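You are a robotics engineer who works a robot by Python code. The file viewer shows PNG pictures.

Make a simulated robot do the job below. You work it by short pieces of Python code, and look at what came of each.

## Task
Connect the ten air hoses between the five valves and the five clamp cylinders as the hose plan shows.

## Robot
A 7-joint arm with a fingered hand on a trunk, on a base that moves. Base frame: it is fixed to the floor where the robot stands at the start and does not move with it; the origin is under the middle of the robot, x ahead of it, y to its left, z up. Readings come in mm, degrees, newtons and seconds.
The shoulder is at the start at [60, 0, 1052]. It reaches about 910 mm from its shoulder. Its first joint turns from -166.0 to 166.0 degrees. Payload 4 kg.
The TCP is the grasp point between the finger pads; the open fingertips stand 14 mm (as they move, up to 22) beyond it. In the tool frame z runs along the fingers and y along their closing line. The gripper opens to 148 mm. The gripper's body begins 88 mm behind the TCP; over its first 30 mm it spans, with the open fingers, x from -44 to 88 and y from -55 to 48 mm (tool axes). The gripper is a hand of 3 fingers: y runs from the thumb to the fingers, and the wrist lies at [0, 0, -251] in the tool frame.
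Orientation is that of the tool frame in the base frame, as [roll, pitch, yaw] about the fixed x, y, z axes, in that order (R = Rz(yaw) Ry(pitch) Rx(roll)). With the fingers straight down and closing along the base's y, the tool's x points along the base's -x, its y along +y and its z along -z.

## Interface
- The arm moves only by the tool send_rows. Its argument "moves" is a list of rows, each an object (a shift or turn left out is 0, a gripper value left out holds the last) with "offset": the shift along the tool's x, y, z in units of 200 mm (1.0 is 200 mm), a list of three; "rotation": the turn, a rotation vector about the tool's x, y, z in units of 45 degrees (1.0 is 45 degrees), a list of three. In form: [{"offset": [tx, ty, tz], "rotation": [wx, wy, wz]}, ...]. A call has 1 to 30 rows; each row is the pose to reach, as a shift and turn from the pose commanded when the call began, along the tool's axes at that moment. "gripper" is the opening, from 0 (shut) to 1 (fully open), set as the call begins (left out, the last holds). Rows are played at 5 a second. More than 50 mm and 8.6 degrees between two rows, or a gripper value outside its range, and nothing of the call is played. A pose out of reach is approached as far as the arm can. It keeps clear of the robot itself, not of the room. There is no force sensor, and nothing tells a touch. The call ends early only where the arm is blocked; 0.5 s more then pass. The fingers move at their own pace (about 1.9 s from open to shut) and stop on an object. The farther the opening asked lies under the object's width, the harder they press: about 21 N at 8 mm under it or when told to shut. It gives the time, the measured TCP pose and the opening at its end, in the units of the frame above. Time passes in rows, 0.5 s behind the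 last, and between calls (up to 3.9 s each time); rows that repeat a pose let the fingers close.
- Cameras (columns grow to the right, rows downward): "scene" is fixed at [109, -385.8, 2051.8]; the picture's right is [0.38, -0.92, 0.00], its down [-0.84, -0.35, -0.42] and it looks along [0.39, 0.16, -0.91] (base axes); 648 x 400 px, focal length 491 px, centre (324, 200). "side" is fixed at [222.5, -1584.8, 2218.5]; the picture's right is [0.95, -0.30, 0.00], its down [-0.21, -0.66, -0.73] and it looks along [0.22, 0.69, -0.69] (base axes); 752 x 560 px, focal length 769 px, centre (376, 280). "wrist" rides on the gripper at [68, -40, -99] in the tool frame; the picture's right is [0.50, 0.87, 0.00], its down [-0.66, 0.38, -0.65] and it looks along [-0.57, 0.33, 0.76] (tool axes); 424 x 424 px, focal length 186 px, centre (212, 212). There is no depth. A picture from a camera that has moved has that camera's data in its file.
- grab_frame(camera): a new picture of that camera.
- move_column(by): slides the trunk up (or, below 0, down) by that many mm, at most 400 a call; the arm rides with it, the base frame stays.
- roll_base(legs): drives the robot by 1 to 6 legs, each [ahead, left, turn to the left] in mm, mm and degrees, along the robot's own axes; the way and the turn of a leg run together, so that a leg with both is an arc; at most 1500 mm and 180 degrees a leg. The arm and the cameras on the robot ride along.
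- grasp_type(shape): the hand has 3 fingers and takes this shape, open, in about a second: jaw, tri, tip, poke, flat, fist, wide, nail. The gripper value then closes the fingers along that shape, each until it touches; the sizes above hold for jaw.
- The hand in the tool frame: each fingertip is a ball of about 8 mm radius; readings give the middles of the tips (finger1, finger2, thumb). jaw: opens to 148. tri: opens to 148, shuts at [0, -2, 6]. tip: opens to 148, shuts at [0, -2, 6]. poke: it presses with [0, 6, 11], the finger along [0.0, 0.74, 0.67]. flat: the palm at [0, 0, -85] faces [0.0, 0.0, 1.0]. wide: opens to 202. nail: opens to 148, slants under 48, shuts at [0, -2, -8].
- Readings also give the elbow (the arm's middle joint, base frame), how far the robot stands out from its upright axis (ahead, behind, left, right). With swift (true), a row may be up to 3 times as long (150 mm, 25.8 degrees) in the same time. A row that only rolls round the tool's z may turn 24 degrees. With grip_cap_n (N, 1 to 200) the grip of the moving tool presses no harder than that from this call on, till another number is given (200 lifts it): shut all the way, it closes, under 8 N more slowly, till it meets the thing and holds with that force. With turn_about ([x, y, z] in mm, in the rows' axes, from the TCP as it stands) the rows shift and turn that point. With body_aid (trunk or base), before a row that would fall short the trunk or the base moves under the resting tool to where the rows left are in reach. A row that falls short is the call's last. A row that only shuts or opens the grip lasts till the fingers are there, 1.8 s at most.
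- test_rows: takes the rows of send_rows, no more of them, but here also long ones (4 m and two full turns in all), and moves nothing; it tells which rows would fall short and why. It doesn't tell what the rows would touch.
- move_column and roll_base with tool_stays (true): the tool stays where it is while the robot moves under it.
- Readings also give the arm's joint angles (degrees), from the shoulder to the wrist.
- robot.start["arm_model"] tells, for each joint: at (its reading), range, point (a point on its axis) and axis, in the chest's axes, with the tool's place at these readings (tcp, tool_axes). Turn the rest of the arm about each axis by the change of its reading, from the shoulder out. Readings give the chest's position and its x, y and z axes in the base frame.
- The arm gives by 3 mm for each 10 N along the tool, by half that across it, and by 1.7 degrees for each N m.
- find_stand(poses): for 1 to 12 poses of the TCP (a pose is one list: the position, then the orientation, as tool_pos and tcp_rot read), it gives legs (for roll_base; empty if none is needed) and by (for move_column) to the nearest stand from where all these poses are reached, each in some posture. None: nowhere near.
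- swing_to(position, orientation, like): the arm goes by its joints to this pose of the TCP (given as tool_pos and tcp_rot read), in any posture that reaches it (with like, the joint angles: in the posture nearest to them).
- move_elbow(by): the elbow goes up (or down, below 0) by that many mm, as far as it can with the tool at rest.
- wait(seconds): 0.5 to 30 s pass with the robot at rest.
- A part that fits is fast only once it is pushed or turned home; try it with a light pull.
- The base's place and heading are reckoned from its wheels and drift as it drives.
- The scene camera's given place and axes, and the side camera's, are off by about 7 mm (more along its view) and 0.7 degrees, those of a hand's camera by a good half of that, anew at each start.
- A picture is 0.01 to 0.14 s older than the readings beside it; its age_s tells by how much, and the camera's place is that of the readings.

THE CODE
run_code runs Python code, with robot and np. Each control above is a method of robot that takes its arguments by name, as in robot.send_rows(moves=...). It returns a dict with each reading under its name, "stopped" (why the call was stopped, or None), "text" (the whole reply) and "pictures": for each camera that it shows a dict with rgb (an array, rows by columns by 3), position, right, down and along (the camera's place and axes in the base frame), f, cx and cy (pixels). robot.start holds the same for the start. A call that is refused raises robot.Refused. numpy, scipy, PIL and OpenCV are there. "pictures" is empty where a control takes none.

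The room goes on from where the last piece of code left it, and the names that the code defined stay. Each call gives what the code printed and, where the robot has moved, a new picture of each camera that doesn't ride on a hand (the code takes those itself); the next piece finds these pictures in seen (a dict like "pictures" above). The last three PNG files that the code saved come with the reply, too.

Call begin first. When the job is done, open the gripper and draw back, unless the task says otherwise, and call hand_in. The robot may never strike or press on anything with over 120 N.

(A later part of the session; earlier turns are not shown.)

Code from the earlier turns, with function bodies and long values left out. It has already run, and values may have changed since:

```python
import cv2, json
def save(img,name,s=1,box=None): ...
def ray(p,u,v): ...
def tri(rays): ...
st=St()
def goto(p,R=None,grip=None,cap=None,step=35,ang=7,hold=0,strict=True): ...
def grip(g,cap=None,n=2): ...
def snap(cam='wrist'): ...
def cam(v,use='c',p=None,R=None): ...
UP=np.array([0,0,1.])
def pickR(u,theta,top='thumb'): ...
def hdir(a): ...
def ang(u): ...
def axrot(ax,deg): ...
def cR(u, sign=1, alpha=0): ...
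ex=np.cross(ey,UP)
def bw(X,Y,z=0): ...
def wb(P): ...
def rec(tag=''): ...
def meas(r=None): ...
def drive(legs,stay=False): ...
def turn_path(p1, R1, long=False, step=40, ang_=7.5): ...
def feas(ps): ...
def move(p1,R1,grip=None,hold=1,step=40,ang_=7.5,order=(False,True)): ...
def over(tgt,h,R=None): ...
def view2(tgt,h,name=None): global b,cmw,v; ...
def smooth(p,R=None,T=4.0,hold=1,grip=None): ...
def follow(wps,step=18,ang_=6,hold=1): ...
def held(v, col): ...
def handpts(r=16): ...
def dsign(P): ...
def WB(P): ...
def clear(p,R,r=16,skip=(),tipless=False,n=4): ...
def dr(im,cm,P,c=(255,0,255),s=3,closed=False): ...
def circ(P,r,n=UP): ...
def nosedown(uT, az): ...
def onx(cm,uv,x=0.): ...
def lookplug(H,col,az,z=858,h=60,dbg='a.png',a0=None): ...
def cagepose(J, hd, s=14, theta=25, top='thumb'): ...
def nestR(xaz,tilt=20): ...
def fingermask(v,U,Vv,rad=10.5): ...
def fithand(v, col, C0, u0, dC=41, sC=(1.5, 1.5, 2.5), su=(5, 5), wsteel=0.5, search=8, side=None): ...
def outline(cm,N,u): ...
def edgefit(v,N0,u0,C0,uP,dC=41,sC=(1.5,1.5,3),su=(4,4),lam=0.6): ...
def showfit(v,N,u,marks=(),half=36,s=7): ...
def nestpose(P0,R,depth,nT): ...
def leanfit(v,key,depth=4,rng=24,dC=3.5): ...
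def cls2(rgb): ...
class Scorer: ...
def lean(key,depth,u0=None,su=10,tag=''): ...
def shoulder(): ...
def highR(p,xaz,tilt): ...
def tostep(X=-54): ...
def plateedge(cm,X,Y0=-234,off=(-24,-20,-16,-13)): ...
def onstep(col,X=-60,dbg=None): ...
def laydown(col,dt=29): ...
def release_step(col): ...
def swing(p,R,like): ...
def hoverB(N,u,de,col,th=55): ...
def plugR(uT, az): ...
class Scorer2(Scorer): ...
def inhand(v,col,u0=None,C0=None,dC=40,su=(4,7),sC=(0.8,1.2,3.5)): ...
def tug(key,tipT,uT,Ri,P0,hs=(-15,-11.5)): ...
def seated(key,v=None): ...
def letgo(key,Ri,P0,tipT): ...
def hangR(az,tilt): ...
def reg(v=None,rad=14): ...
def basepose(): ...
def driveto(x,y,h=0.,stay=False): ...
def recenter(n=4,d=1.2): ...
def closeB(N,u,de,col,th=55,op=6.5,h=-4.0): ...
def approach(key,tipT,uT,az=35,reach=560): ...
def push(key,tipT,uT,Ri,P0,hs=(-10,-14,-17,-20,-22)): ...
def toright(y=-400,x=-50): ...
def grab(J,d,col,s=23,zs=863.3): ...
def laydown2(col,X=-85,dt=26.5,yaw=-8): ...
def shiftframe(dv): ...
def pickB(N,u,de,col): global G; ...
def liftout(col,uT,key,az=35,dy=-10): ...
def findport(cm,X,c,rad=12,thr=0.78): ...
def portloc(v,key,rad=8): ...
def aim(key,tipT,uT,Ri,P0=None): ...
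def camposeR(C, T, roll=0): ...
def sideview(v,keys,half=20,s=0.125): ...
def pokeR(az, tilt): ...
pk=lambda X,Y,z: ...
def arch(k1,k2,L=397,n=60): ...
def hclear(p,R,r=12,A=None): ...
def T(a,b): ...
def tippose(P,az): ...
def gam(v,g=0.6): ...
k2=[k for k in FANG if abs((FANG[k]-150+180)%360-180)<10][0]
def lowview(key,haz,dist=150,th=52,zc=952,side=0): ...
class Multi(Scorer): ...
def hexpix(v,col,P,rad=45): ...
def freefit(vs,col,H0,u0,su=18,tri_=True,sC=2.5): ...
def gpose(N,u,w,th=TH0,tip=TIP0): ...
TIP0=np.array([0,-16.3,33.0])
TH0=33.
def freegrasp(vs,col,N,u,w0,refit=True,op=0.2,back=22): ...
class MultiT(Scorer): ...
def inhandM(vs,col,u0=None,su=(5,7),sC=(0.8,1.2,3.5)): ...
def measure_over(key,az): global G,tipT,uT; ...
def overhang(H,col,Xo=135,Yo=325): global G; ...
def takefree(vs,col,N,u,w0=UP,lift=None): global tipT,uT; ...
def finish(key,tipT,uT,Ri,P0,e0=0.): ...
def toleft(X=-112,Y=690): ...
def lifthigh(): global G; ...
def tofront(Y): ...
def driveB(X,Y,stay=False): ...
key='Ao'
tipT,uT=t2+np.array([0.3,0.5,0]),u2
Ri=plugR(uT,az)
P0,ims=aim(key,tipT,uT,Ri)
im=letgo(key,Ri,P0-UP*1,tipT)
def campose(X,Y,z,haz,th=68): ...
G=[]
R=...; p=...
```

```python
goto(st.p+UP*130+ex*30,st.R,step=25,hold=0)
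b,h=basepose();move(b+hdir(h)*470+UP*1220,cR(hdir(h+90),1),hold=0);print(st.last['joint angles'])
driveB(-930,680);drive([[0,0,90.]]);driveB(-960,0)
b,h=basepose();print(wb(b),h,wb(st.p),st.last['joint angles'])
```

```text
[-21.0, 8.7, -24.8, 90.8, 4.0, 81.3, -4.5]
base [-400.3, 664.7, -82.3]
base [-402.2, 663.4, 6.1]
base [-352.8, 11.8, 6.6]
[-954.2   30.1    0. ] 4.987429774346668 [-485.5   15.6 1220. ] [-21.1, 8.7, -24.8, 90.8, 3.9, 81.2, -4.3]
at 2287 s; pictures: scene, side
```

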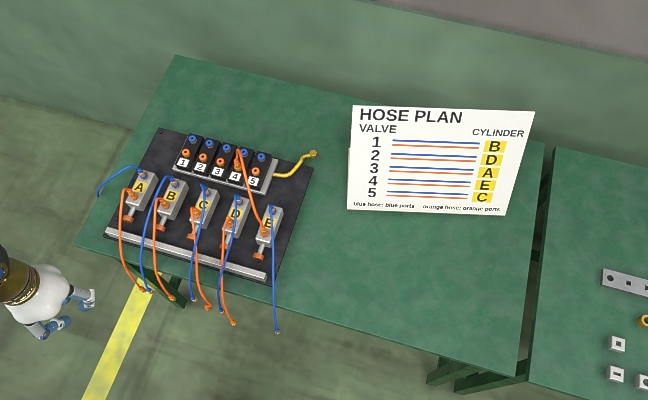

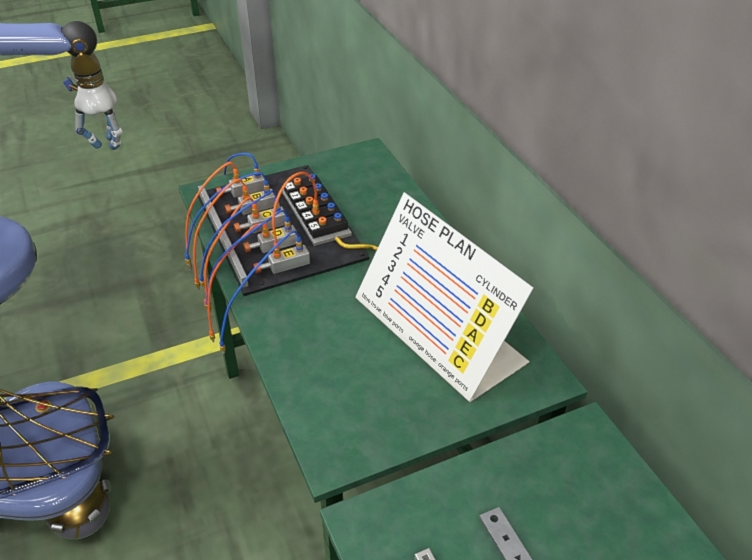

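```python
driveB(-920,-20)
move(bw(-470,-30,1000),hangR(186,28),hold=0);goto(bw(-450,-30,720),hangR(186,35),step=25,hold=2);recenter();G=[];rec('v1');print(st.last['joint angles'])
goto(bw(-450,-120,700),hangR(196,35),step=20,hold=2);rec('v2')
save(np.hstack([g['rgb'] for g in G]),'a.png',1.7)
```

```text
base [-311.8, -32.4, 6.7]
recenter [0.7 0.6 1.9] [0.17, 0.27, 0.04]
v1 gap 24.2 tips [[18.0, 9.8, 5.4], [-17.6, 10.3, 5.7], [0.7, -20.1, 6.2]] e [-0.   0.2 -0. ] tipz [732.1 732.  714.4]
[22.4, 69.6, 18.5, 129.8, 6.1, -51.7, -27.2]
v2 gap 24.2 tips [[18.0, 9.8, 5.4], [-17.6, 10.3, 5.7], [0.7, -20.1, 6.2]] e [ 0.5  0.1 -0.5] tipz [700.6 700.9 682.8]
at 2297 s; pictures: scene, side, a.png
```

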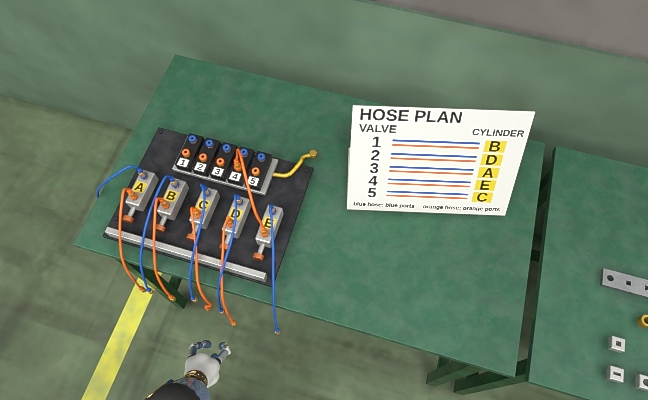

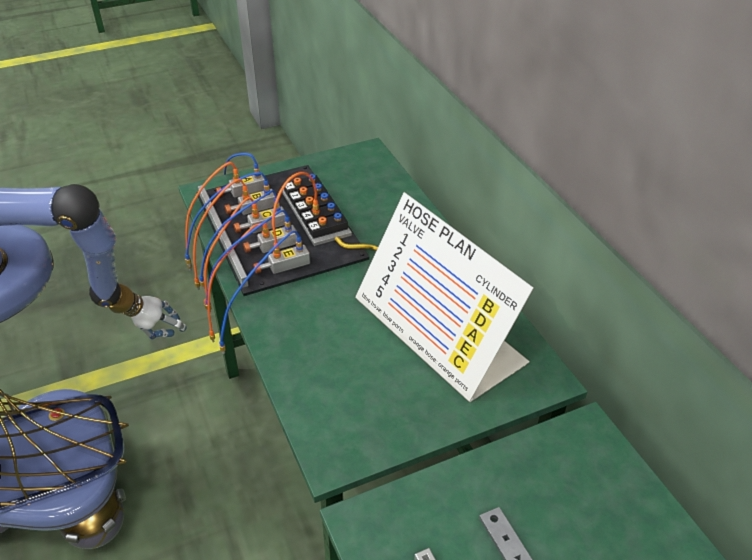

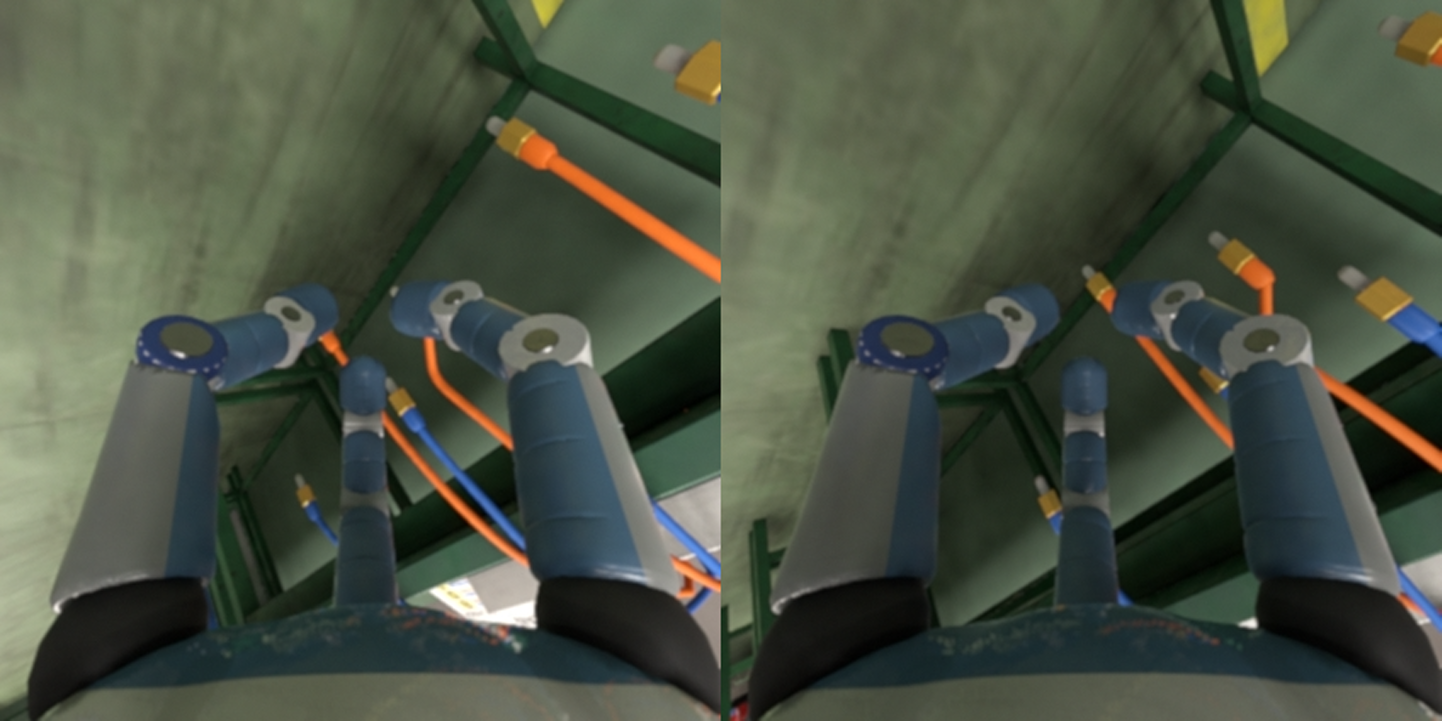

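```python
def column(by,stay=False):
    r=robot.move_column(by=float(by),tool_stays=stay);st.last=r
    if r['stopped']: print(r['text'])
    st.p,st.R=meas();print('column',r['trunk travel left (down, up)'],r['joint angles'],wb(st.p))
driveB(-1000,-40,stay=True)
column(-300,True);recenter()
G=[]
for X,Y,z,a in((-440,-130,690,196),(-420,-75,680,170),(-440,-20,690,215)):
    goto(bw(X,Y,z),hangR(a,35),step=20,hold=2);rec('v');print(st.last['joint angles'])
save(np.hstack([g['rgb'] for g in G]),'a.png',1.15)
```

```text
base [-386.6, -65.3, 6.4]
column [-292.0, 298.0] [47.2, 26.1, 37.6, 125.7, -10.0, 1.2, -18.1] [-448.3 -119.1  701.1]
recenter [0.9 0.5 2.7] [-0.02, 0.07, 0.02]
v gap 24.2 tips [[18.0, 9.8, 5.4], [-17.6, 10.3, 5.7], [0.7, -20.1, 6.2]] e [-0.  -1.6 -2.5] tipz [688.7 688.7 670.9]
[48.1, 29.5, 37.1, 123.7, -11.2, 0.9, -19.4]
v gap 24.2 tips [[18.0, 9.8, 5.4], [-17.6, 10.3, 5.7], [0.7, -20.1, 6.2]] e [ 0.3  1.3 -1.9] tipz [679.3 679.3 661.5]
[-21.0, 28.4, -21.7, 122.3, 21.4, -2.4, -2.2]
v gap 24.2 tips [[18.0, 9.8, 5.4], [-17.6, 10.3, 5.7], [0.7, -20.1, 6.2]] e [ 1.9 -0.1 -0.6] tipz [690.6 690.6 672.8]
[44.3, 32.7, 45.7, 123.0, -16.6, 4.7, -23.3]
at 2311 s; pictures: scene, side, a.png
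```

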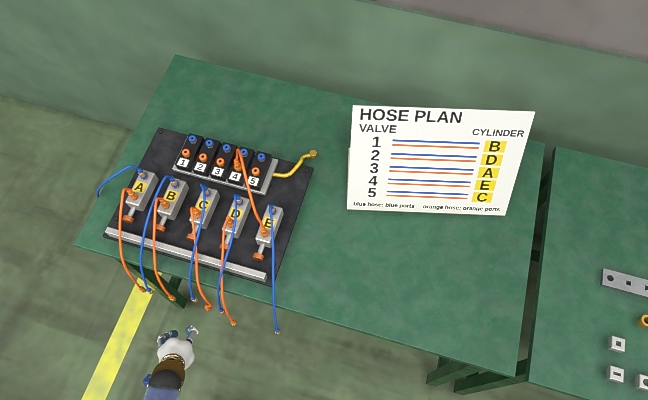

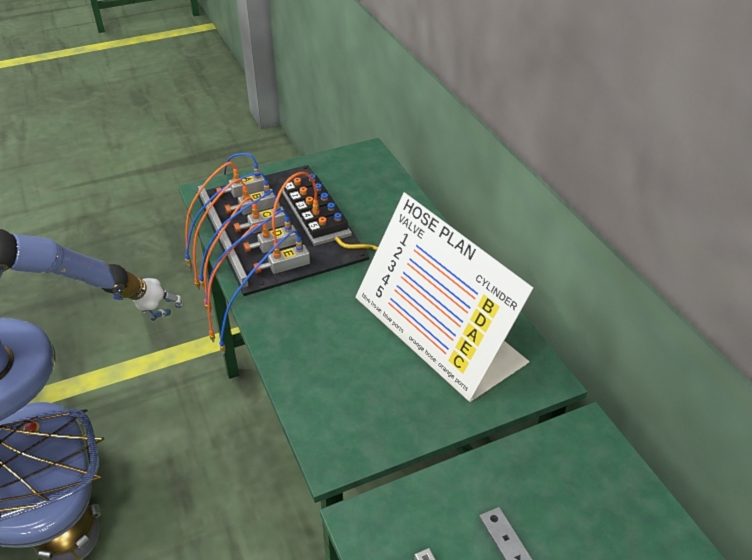

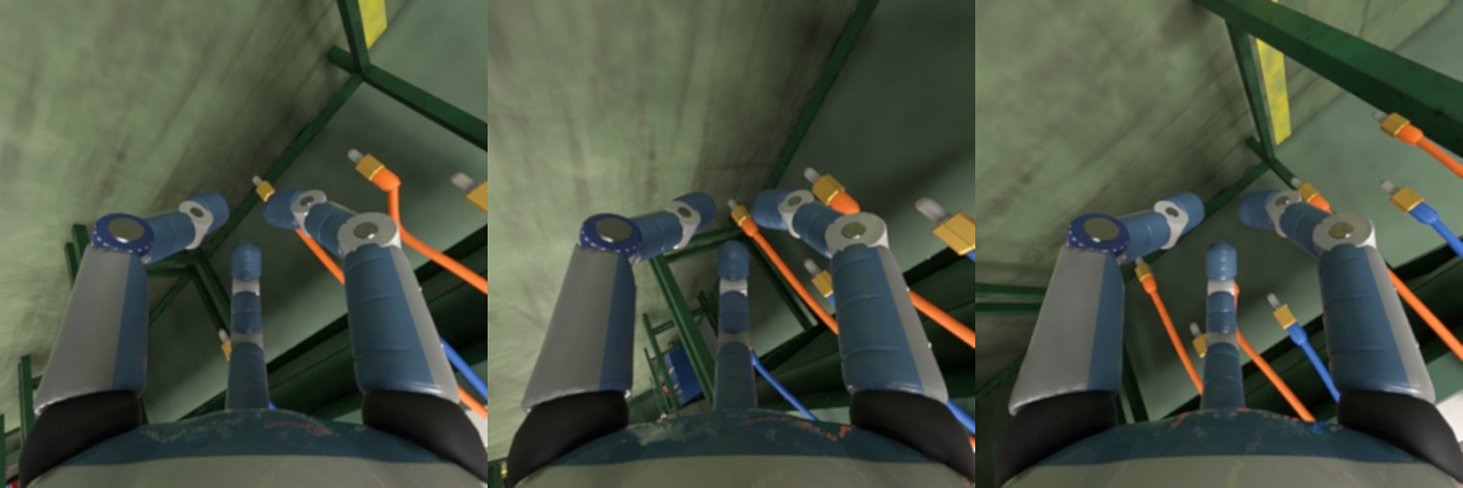

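```python
def TW(obs,G_=None):
    G_=G_ or G;x,r=tri([ray(cam(G_[i]),*uv) for i,uv in obs]);print(wb(x),r);return x
HP={}
HP['Co']=TW([(0,(322,145)),(1,(294,163))]);HP['Do']=TW([(0,(230,164)),(1,(220,187)),(2,(148,237))])
HP['Db']=TW([(1,(290,246)),(2,(197,300))]);HP['Cb']=TW([(1,(406,204)),(2,(270,276))])
N,u,im=freefit(G[:2],'o',HP['Co'],-UP,su=12,tri_=False,sC=3);save(im,'a.png',1.3)
k1=TW([(0,(345,200)),(1,(335,212))])
vs=G[:2]
```

```text
[-348.6  -55.1  678.7] [1.1, 1.1]
[-362.6 -125.   629. ] [1.4, 0.7, 0.8]
[-357. -105.  724.] [0.4, 0.4]
[-356.6  -27.9  743. ] [1.1, 1.1]
free tip [-347.4  -55.9  656.2] az -126.0 dip 88.2 x [ 1.6 -0.1  0.5  1.  -1.4] score 112
[-322.2  -74.7  723.5] [2.1, 2.1]
at 2311 s; pictures: a.png
```

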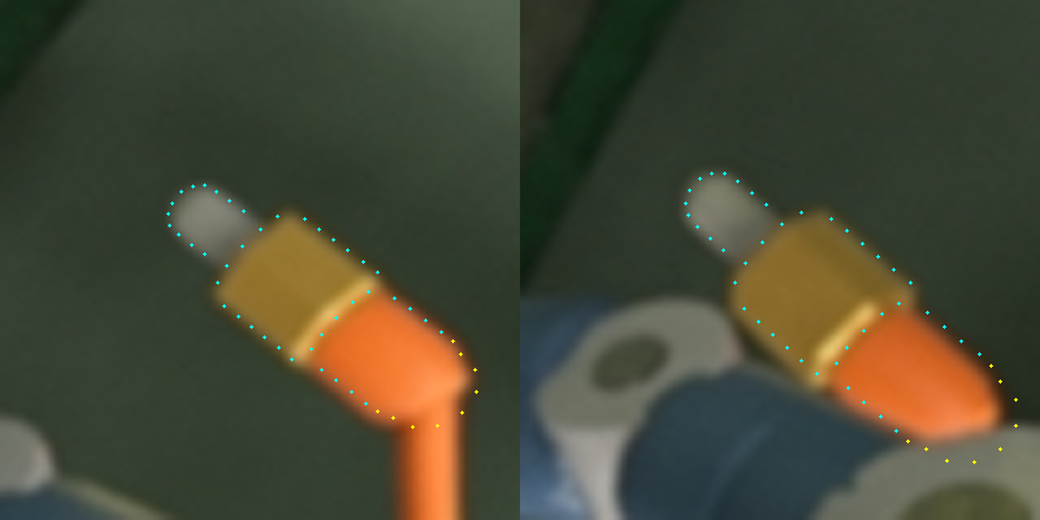

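```python
A0=ang(ex);bd=lambda a:hdir(a+A0)
w0=bd(142);pg,Rg,w=gpose(N,u,w0,TH0,TIP0);print(wb(pg),clear(pg,Rg,22,n=2))
goto(bw(-450,-20,680),hangR(175,33),grip=0.2,step=15,hold=0)
goto(pg+w*75-UP*10,Rg,step=15,hold=2);rec('far');vs=vs+[G[-1]];print(st.last['joint angles'])
N,u,im=freefit(vs,'o',N-u*23,u,su=4,tri_=False,sC=2);save(im,'b.png')
u0=freegrasp(vs,'o',N,u,w0);save(np.hstack([g['rgb'] for g in G[-2:]]),'a.png',1.6)
```

```text
[-350.1  -52.4  692.7] [('bench', -3.3), ('plate', 64.6)]
far gap 28.1 tips [[19.4, 11.1, 5.9], [-20.0, 10.6, 5.9], [0.5, -22.8, 5.8]] e [-1.7  0.1 -2. ] tipz [681.3 682.3 663.7]
[-61.1, 50.0, -59.4, 108.6, 33.7, 24.2, 28.0]
free tip [-347.3  -55.9  656.2] az -117.1 dip 88.5 x [-0.   0.  -0.  -0.4  0.1] score 123
[-350.2  -52.4  692.7] [('bench', -2.9), ('plate', 64.8)]
near gap 28.1 tips [[19.4, 11.1, 5.9], [-20.0, 10.6, 5.9], [0.5, -22.8, 5.8]] e [ 1.2 -0.  -3.1] tipz [690.  690.9 672.2]
free tip [-346.7  -56.   656.2] az -112.1 dip 88.6 x [ 0.5 -0.   0.  -0.2  0.1] score 169
at gap 28.1 tips [[19.4, 11.1, 5.9], [-20.0, 10.6, 5.9], [0.5, -22.8, 5.8]] e [ 1.2 -1.4 -1.3] tipz [692.1 692.7 674.1]
at [  2.1 -16.9  32. ] [0.03, -0.56, 0.83] [ 1.3 -0.2 -0.7  2.  -1.1] 57
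at2 gap 28.1 tips [[19.4, 11.1, 5.9], [-20.0, 10.6, 5.9], [0.5, -22.8, 5.8]] e [ 0.1 -1.2 -1.4] tipz [692.5 693.1 674.5]
at 2318 s; pictures: scene, side, b.png, c.png, a.png
```

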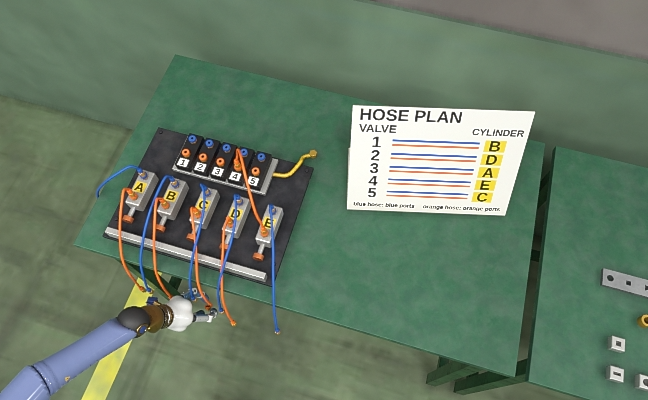

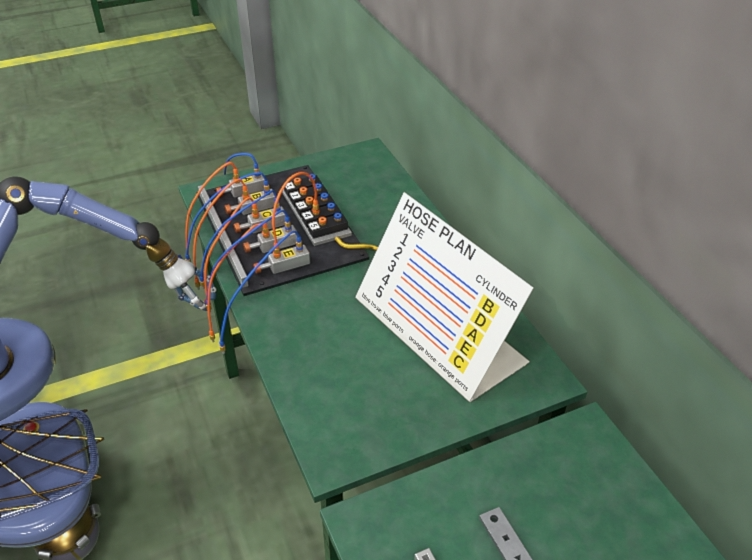

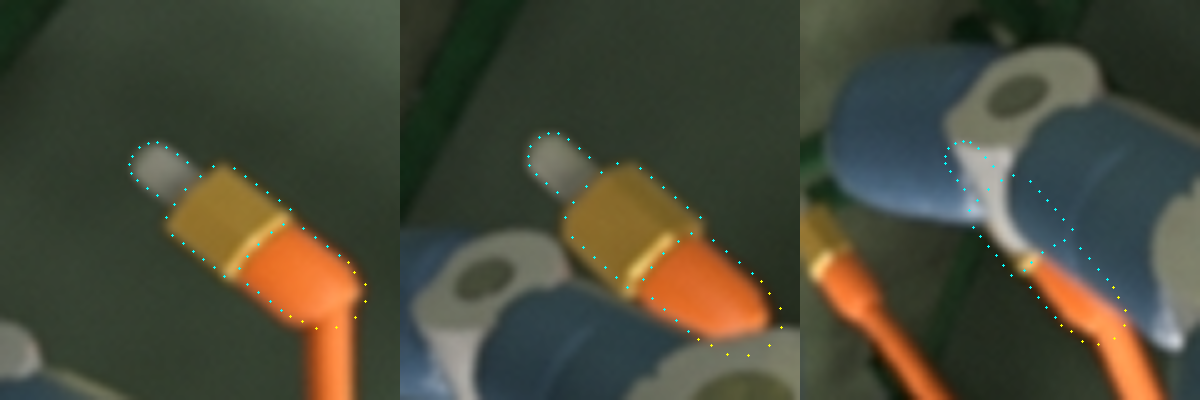

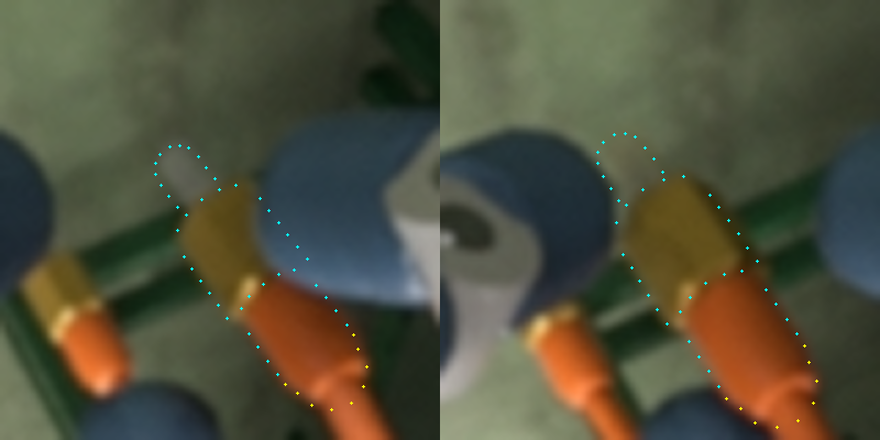

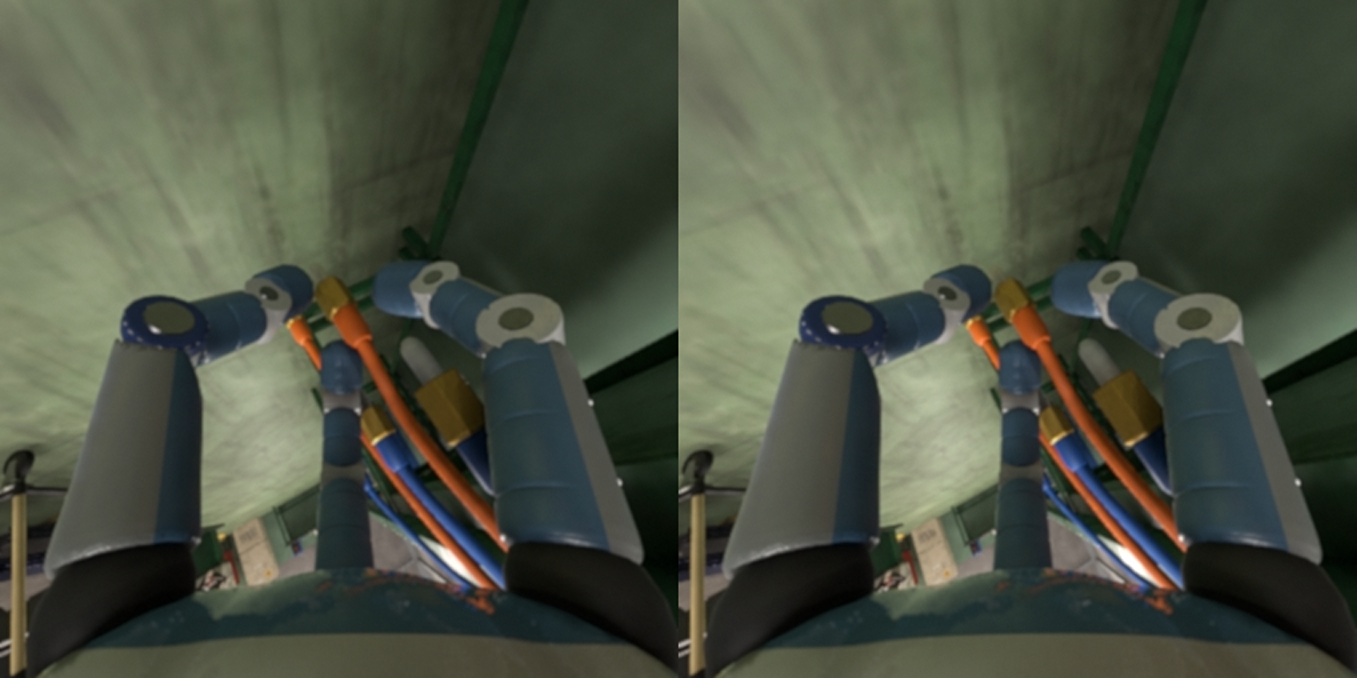

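```python
grip(6.5/148,cap=21,n=6);rec('shut');Rg=st.R.copy()
follow([(st.p+bd(160)*35+UP*15,Rg),(st.p+bd(165)*65+UP*70,Rg)],step=7,hold=2);rec('out')
tipT,uT,im=inhandM(G[-2:],'o');save(im,'b.png');save(np.hstack([g['rgb'] for g in G[-2:]]),'a.png',1.6)
```

```text
shut gap 13.8 tips [[9.1, 4.6, 4.1], [-10.2, 4.8, 4.6], [-0.1, -9.6, 3.9]] e [ 0.1 -1.2 -1.5] tipz [690.6 690.7 683.2]
out gap 13.8 tips [[9.1, 4.6, 4.1], [-10.9, 4.8, 4.2], [-0.1, -9.6, 3.9]] e [ 0.5 -0.8 -0.9] tipz [761.2 761.7 753.8]
inhand tip [-3.1 -7.6 29.2] u [-0.06, -0.41, 0.91] x [ -0.2   0.7 -10.1  -3.3   3.8] score 31
at 2324 s; pictures: scene, side, b.png, a.png
```

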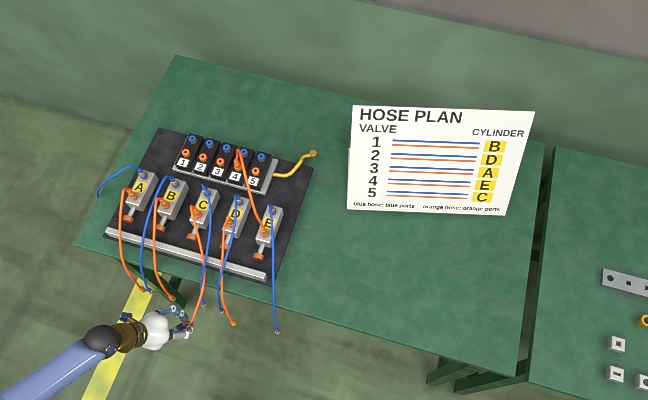

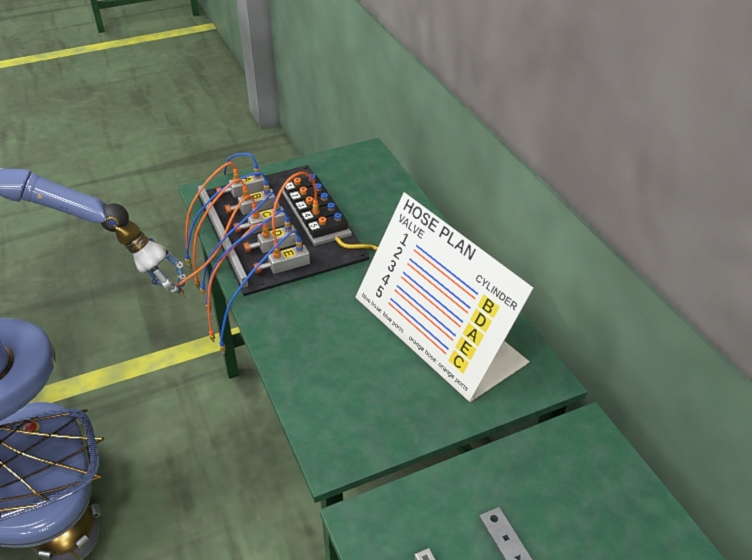

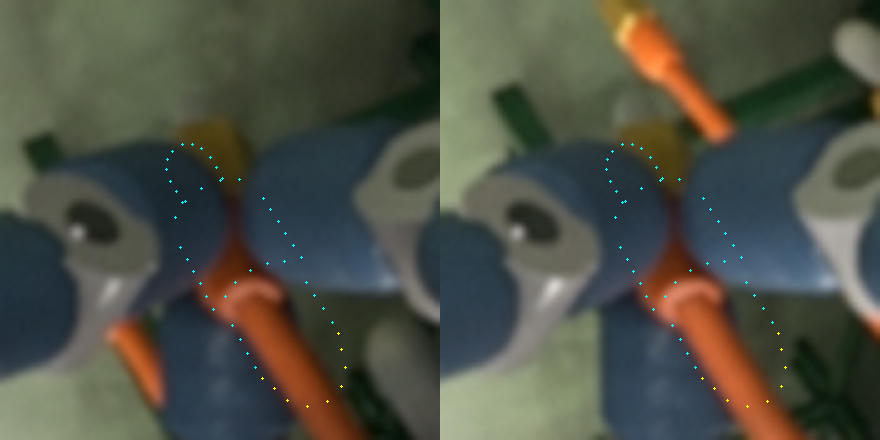

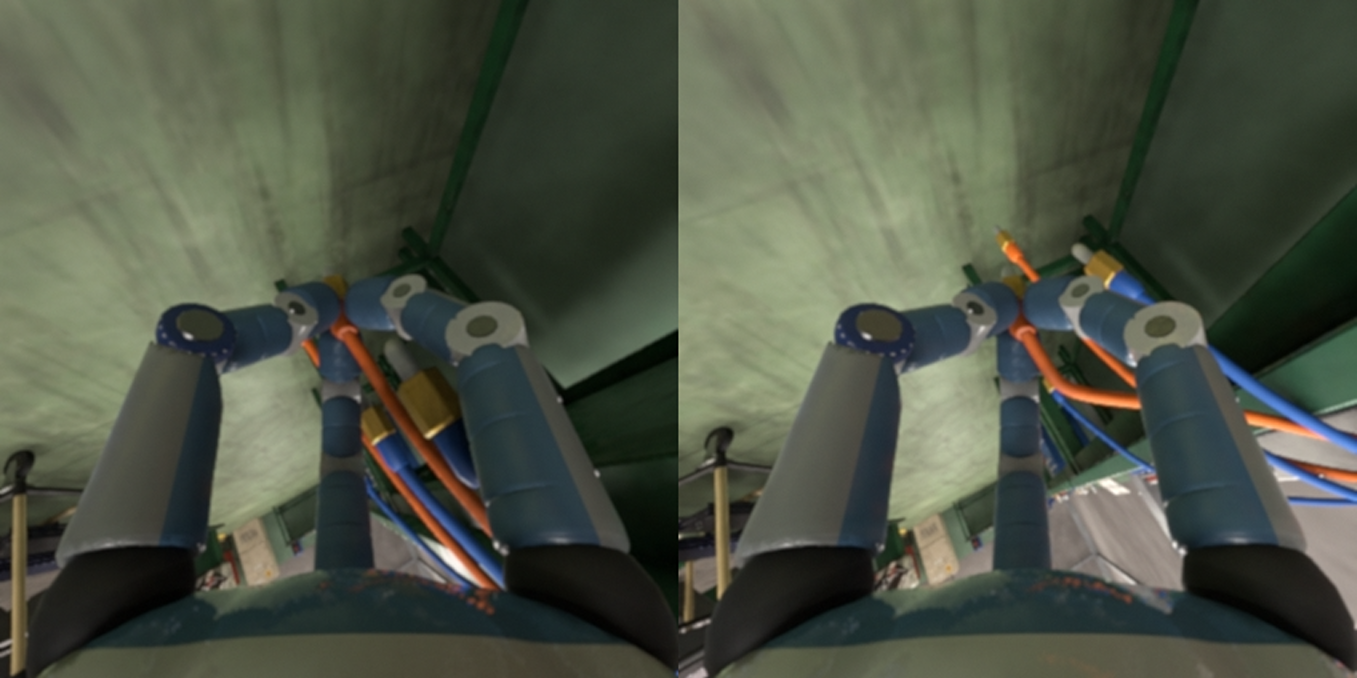

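```python
save(seen['scene']['rgb'],'a.png',6,box=(150,170,290,340))
def uT_(t,x=0.): 
    u=np.array([x,-np.sin(np.radians(t)),np.cos(np.radians(t))]);return u/np.linalg.norm(u)
t2,u2,im=inhandM([gam(G[-1],0.7)],'o',u0=uT_(10),su=(6,8),sC=(1,1.5,4));save(im,'b.png',1.5)
save(seen['side']['rgb'],'c.png',6,box=(160,170,310,360))
```

```text
inhand tip [ 5.   3.5 42.8] u [0.14, 0.04, 0.99] x [ 0.9  0.9  2.1  8.1 12.1] score 21
at 2324 s; pictures: a.png, b.png, c.png
```

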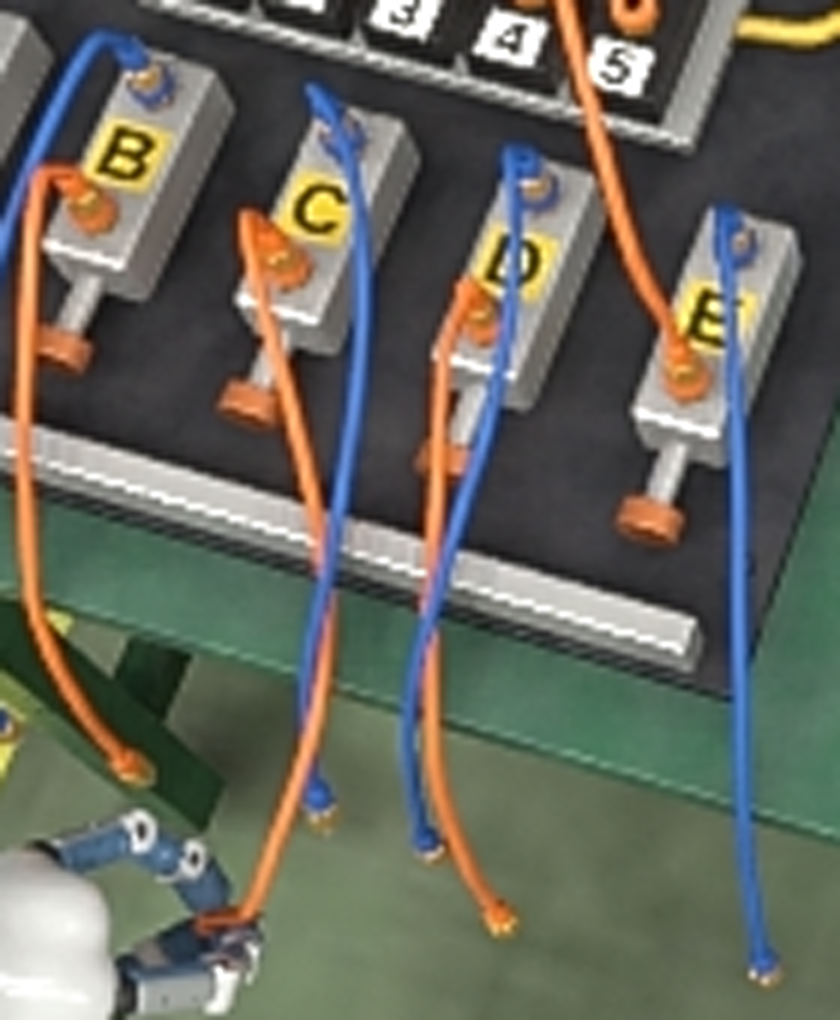

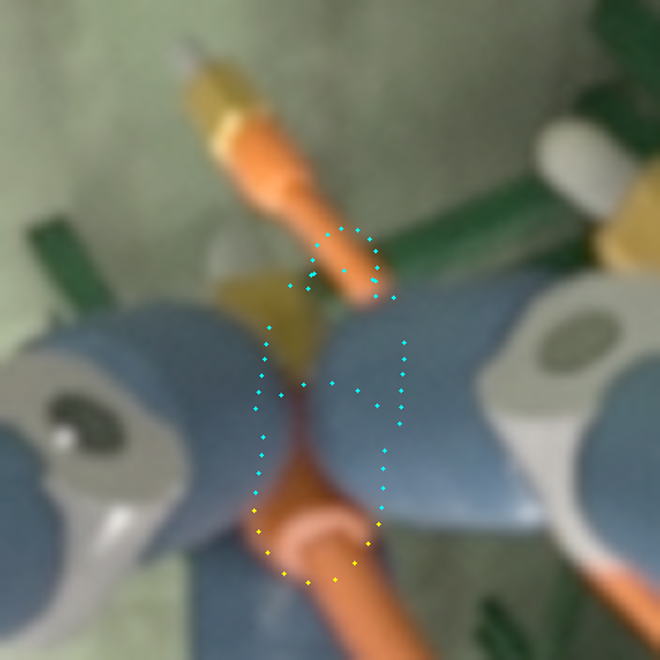

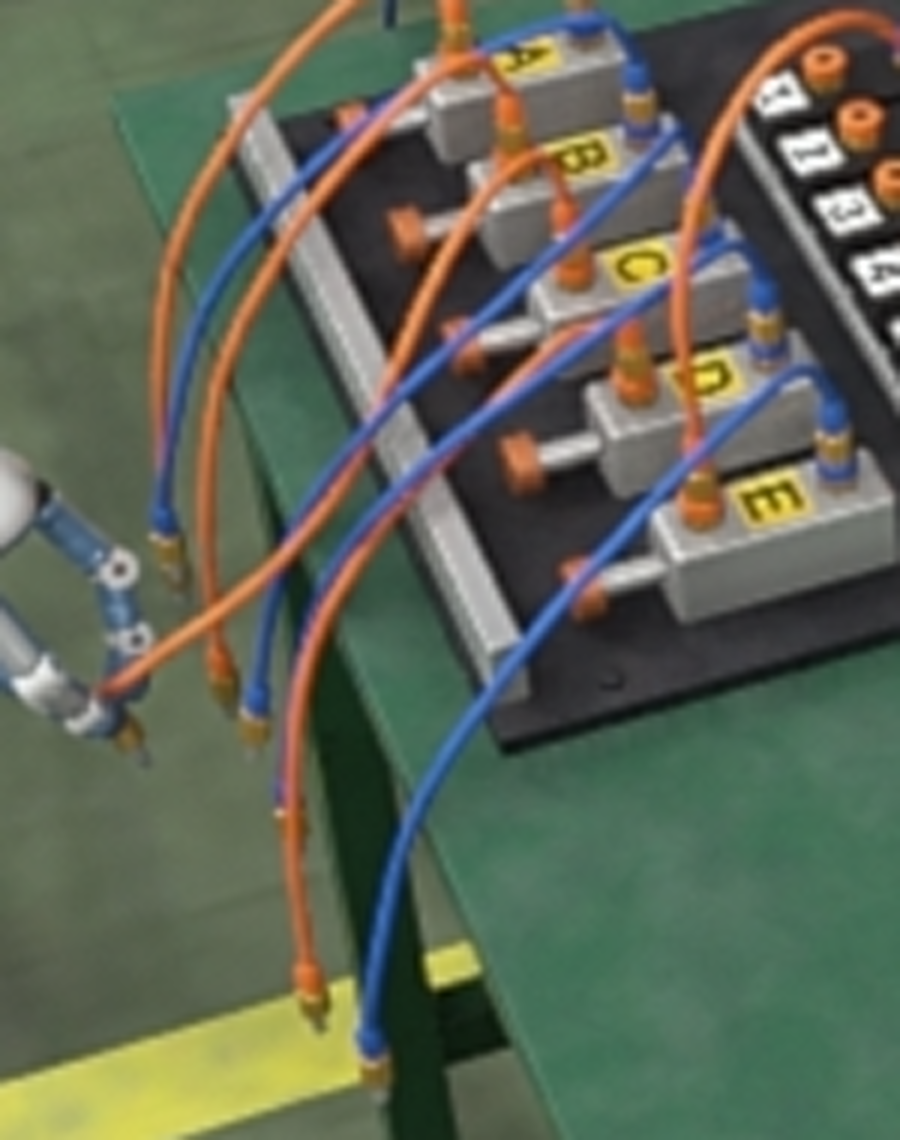

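```python
G=[]
goto(bw(-405,-70,800),hangR(160,28),step=10,hold=0)
column(150);rec('c1');column(146);rec('c2')
save(np.hstack([g['rgb'] for g in G[-2:]]),'a.png',1.6)
cs=snap('scene');save(cs['rgb'],'b.png',5,box=(110,150,310,350))
```

```text
column [-442.0, 148.0] [-51.4, 29.7, -60.8, 105.1, 25.3, 34.7, 7.7] [-405.8  -70.1  948.7]
c1 gap 13.8 tips [[9.1, 4.6, 4.1], [-10.9, 4.8, 4.2], [-0.1, -9.6, 3.9]] e [0. 0. 0.] tipz [947.3 947.2 940.7]
column [-588.0, 2.0] [-51.4, 29.8, -60.8, 105.0, 25.4, 34.8, 7.7] [-404.1  -68.6 1095.2]
c2 gap 13.8 tips [[9.3, 3.9, 4.0], [-10.9, 4.8, 4.2], [-0.1, -9.6, 3.9]] e [0. 0. 0.] tipz [1093.5 1093.7 1087.2]
at 2331 s; pictures: scene, side, a.png, b.png
```

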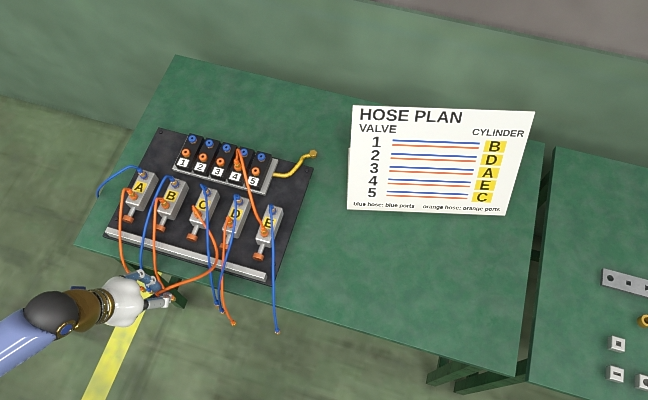

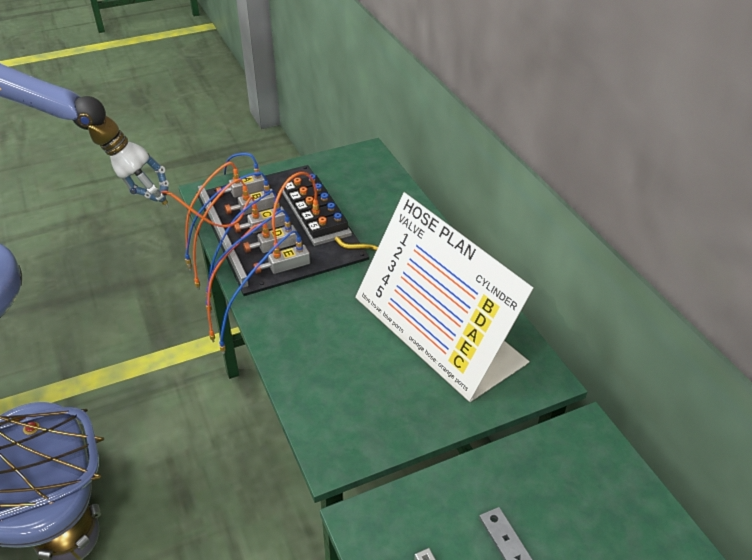

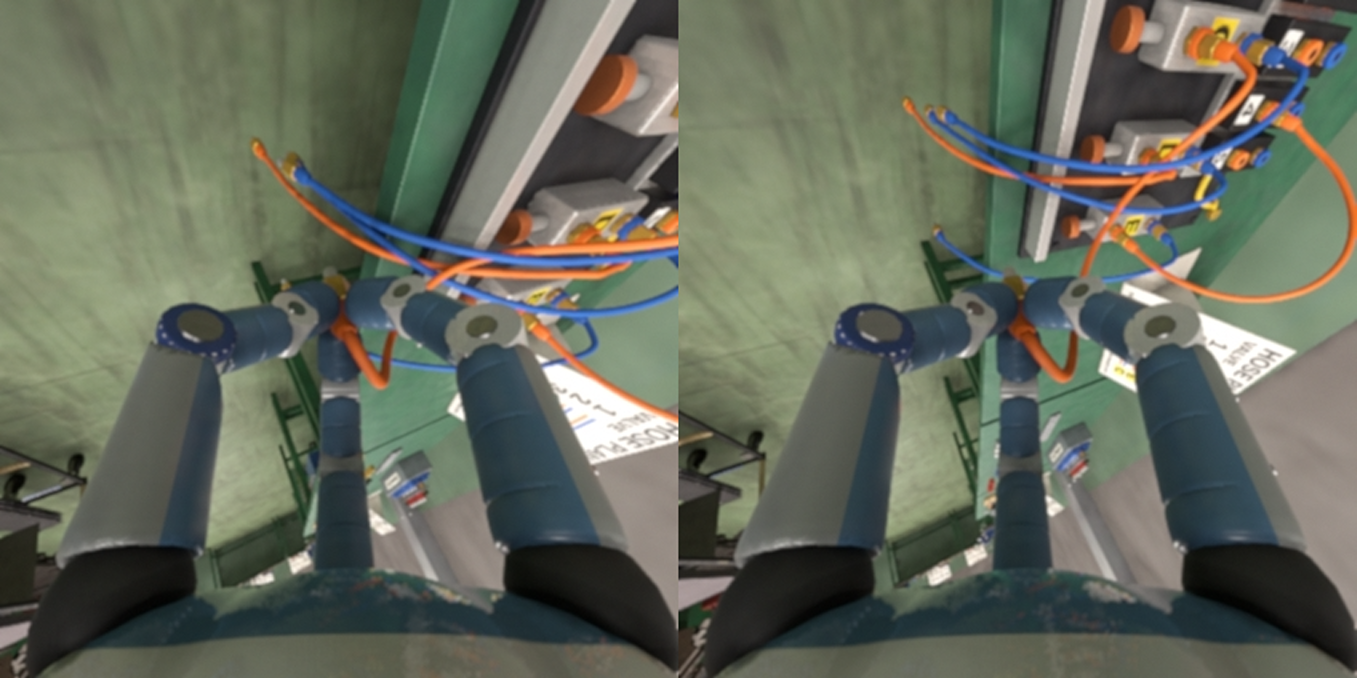

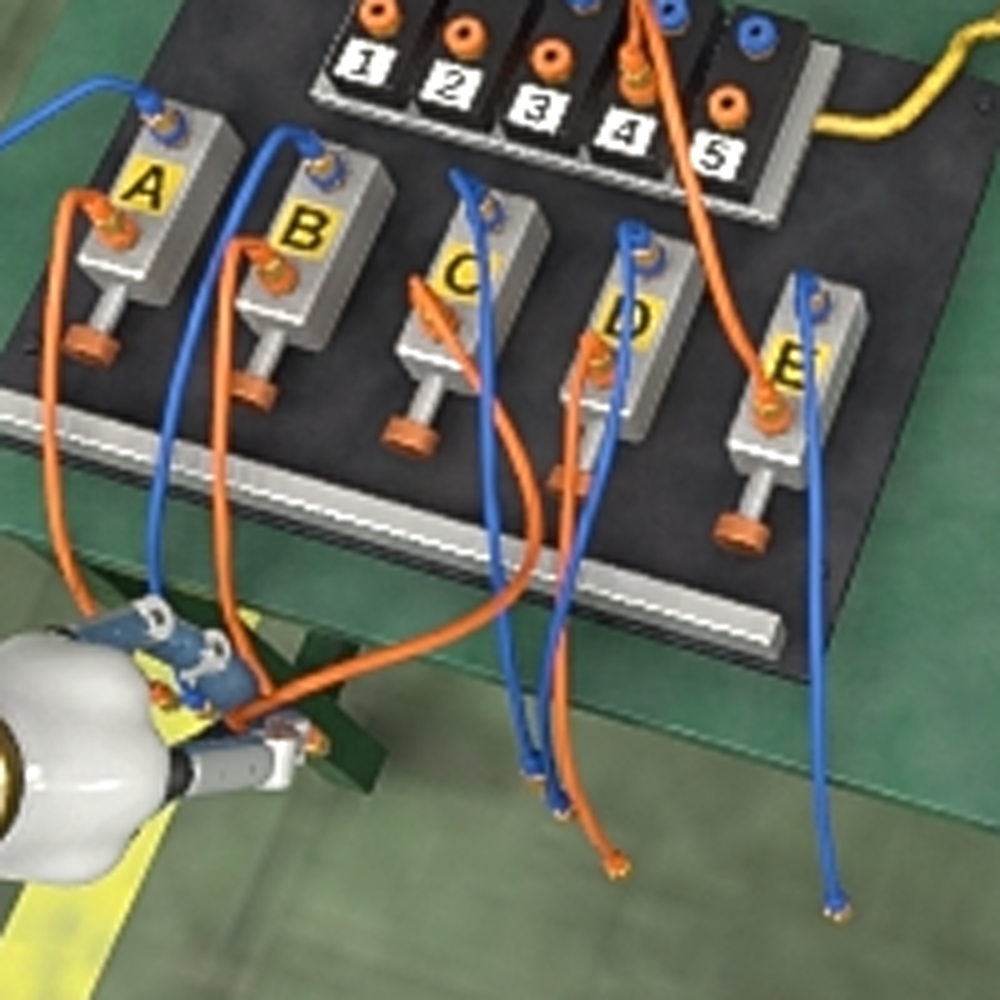

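```python
t2,u2,im=inhandM([gam(g,0.8) for g in G],'o',u0=uT_(17),su=(4,5),sC=(1,1.5,3.0));
save(np.hstack([im,cv2.resize(gam(G[0],0.7)['rgb'][150:238,166:254],None,fx=5,fy=5,interpolation=cv2.INTER_CUBIC)]),'b.png',1)
print(G[-1]['tips'])
```

```text
inhand tip [-0.4 -7.4 42. ] u [0.01, -0.22, 0.98] x [-0.1 -0.4  2.1  0.7  4.6] score 34
[[  9.3   3.9   4. ]
 [-10.9   4.8   4.2]
 [ -0.1  -9.6   3.9]]
at 2331 s; pictures: b.png
```

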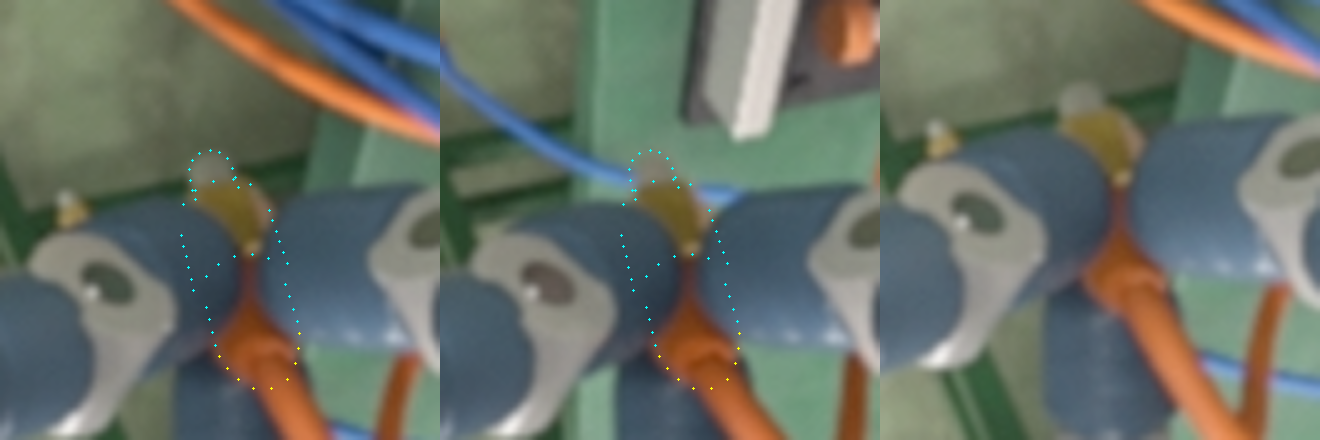

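```python
tipT,uT=t2,u2
def opose(X,Y,z,az,beta=0.):
    h=bd(az);R=plugR(uT,az+A0)
    if beta: R=axrot(np.cross(-UP,h),beta)@R
    return bw(X,Y,z)-R@tipT,R
print(wb(st.p+st.R@tipT))
follow([opose(-360,-100,1120,185,10)],step=12,ang_=5,hold=0)
driveB(-850,-130,stay=True)
follow([opose(-300,-150,1140,215,15),opose(-230,-185,1150,245,15)],step=12,ang_=5,hold=1);G=[];rec('o1');print(st.last['joint angles'])
cs=snap('scene');save(cs['rgb'],'b.png',5,box=(130,130,330,330));save(G[-1]['rgb'],'a.png',2)
```

```text
[-392.5  -74.8 1054.6]
base [-224.9, -130.5, 6.5]
o1 gap 12.9 tips [[9.3, 3.9, 4.0], [-10.9, 4.8, 4.2], [-0.1, -9.6, 3.9]] e [ 0.9  2.2 -0.6] tipz [1186.7 1186.8 1187.5]
[-10.4, 43.1, -30.2, 45.7, 17.4, 94.9, -77.5]
at 2341 s; pictures: scene, side, b.png, a.png
```

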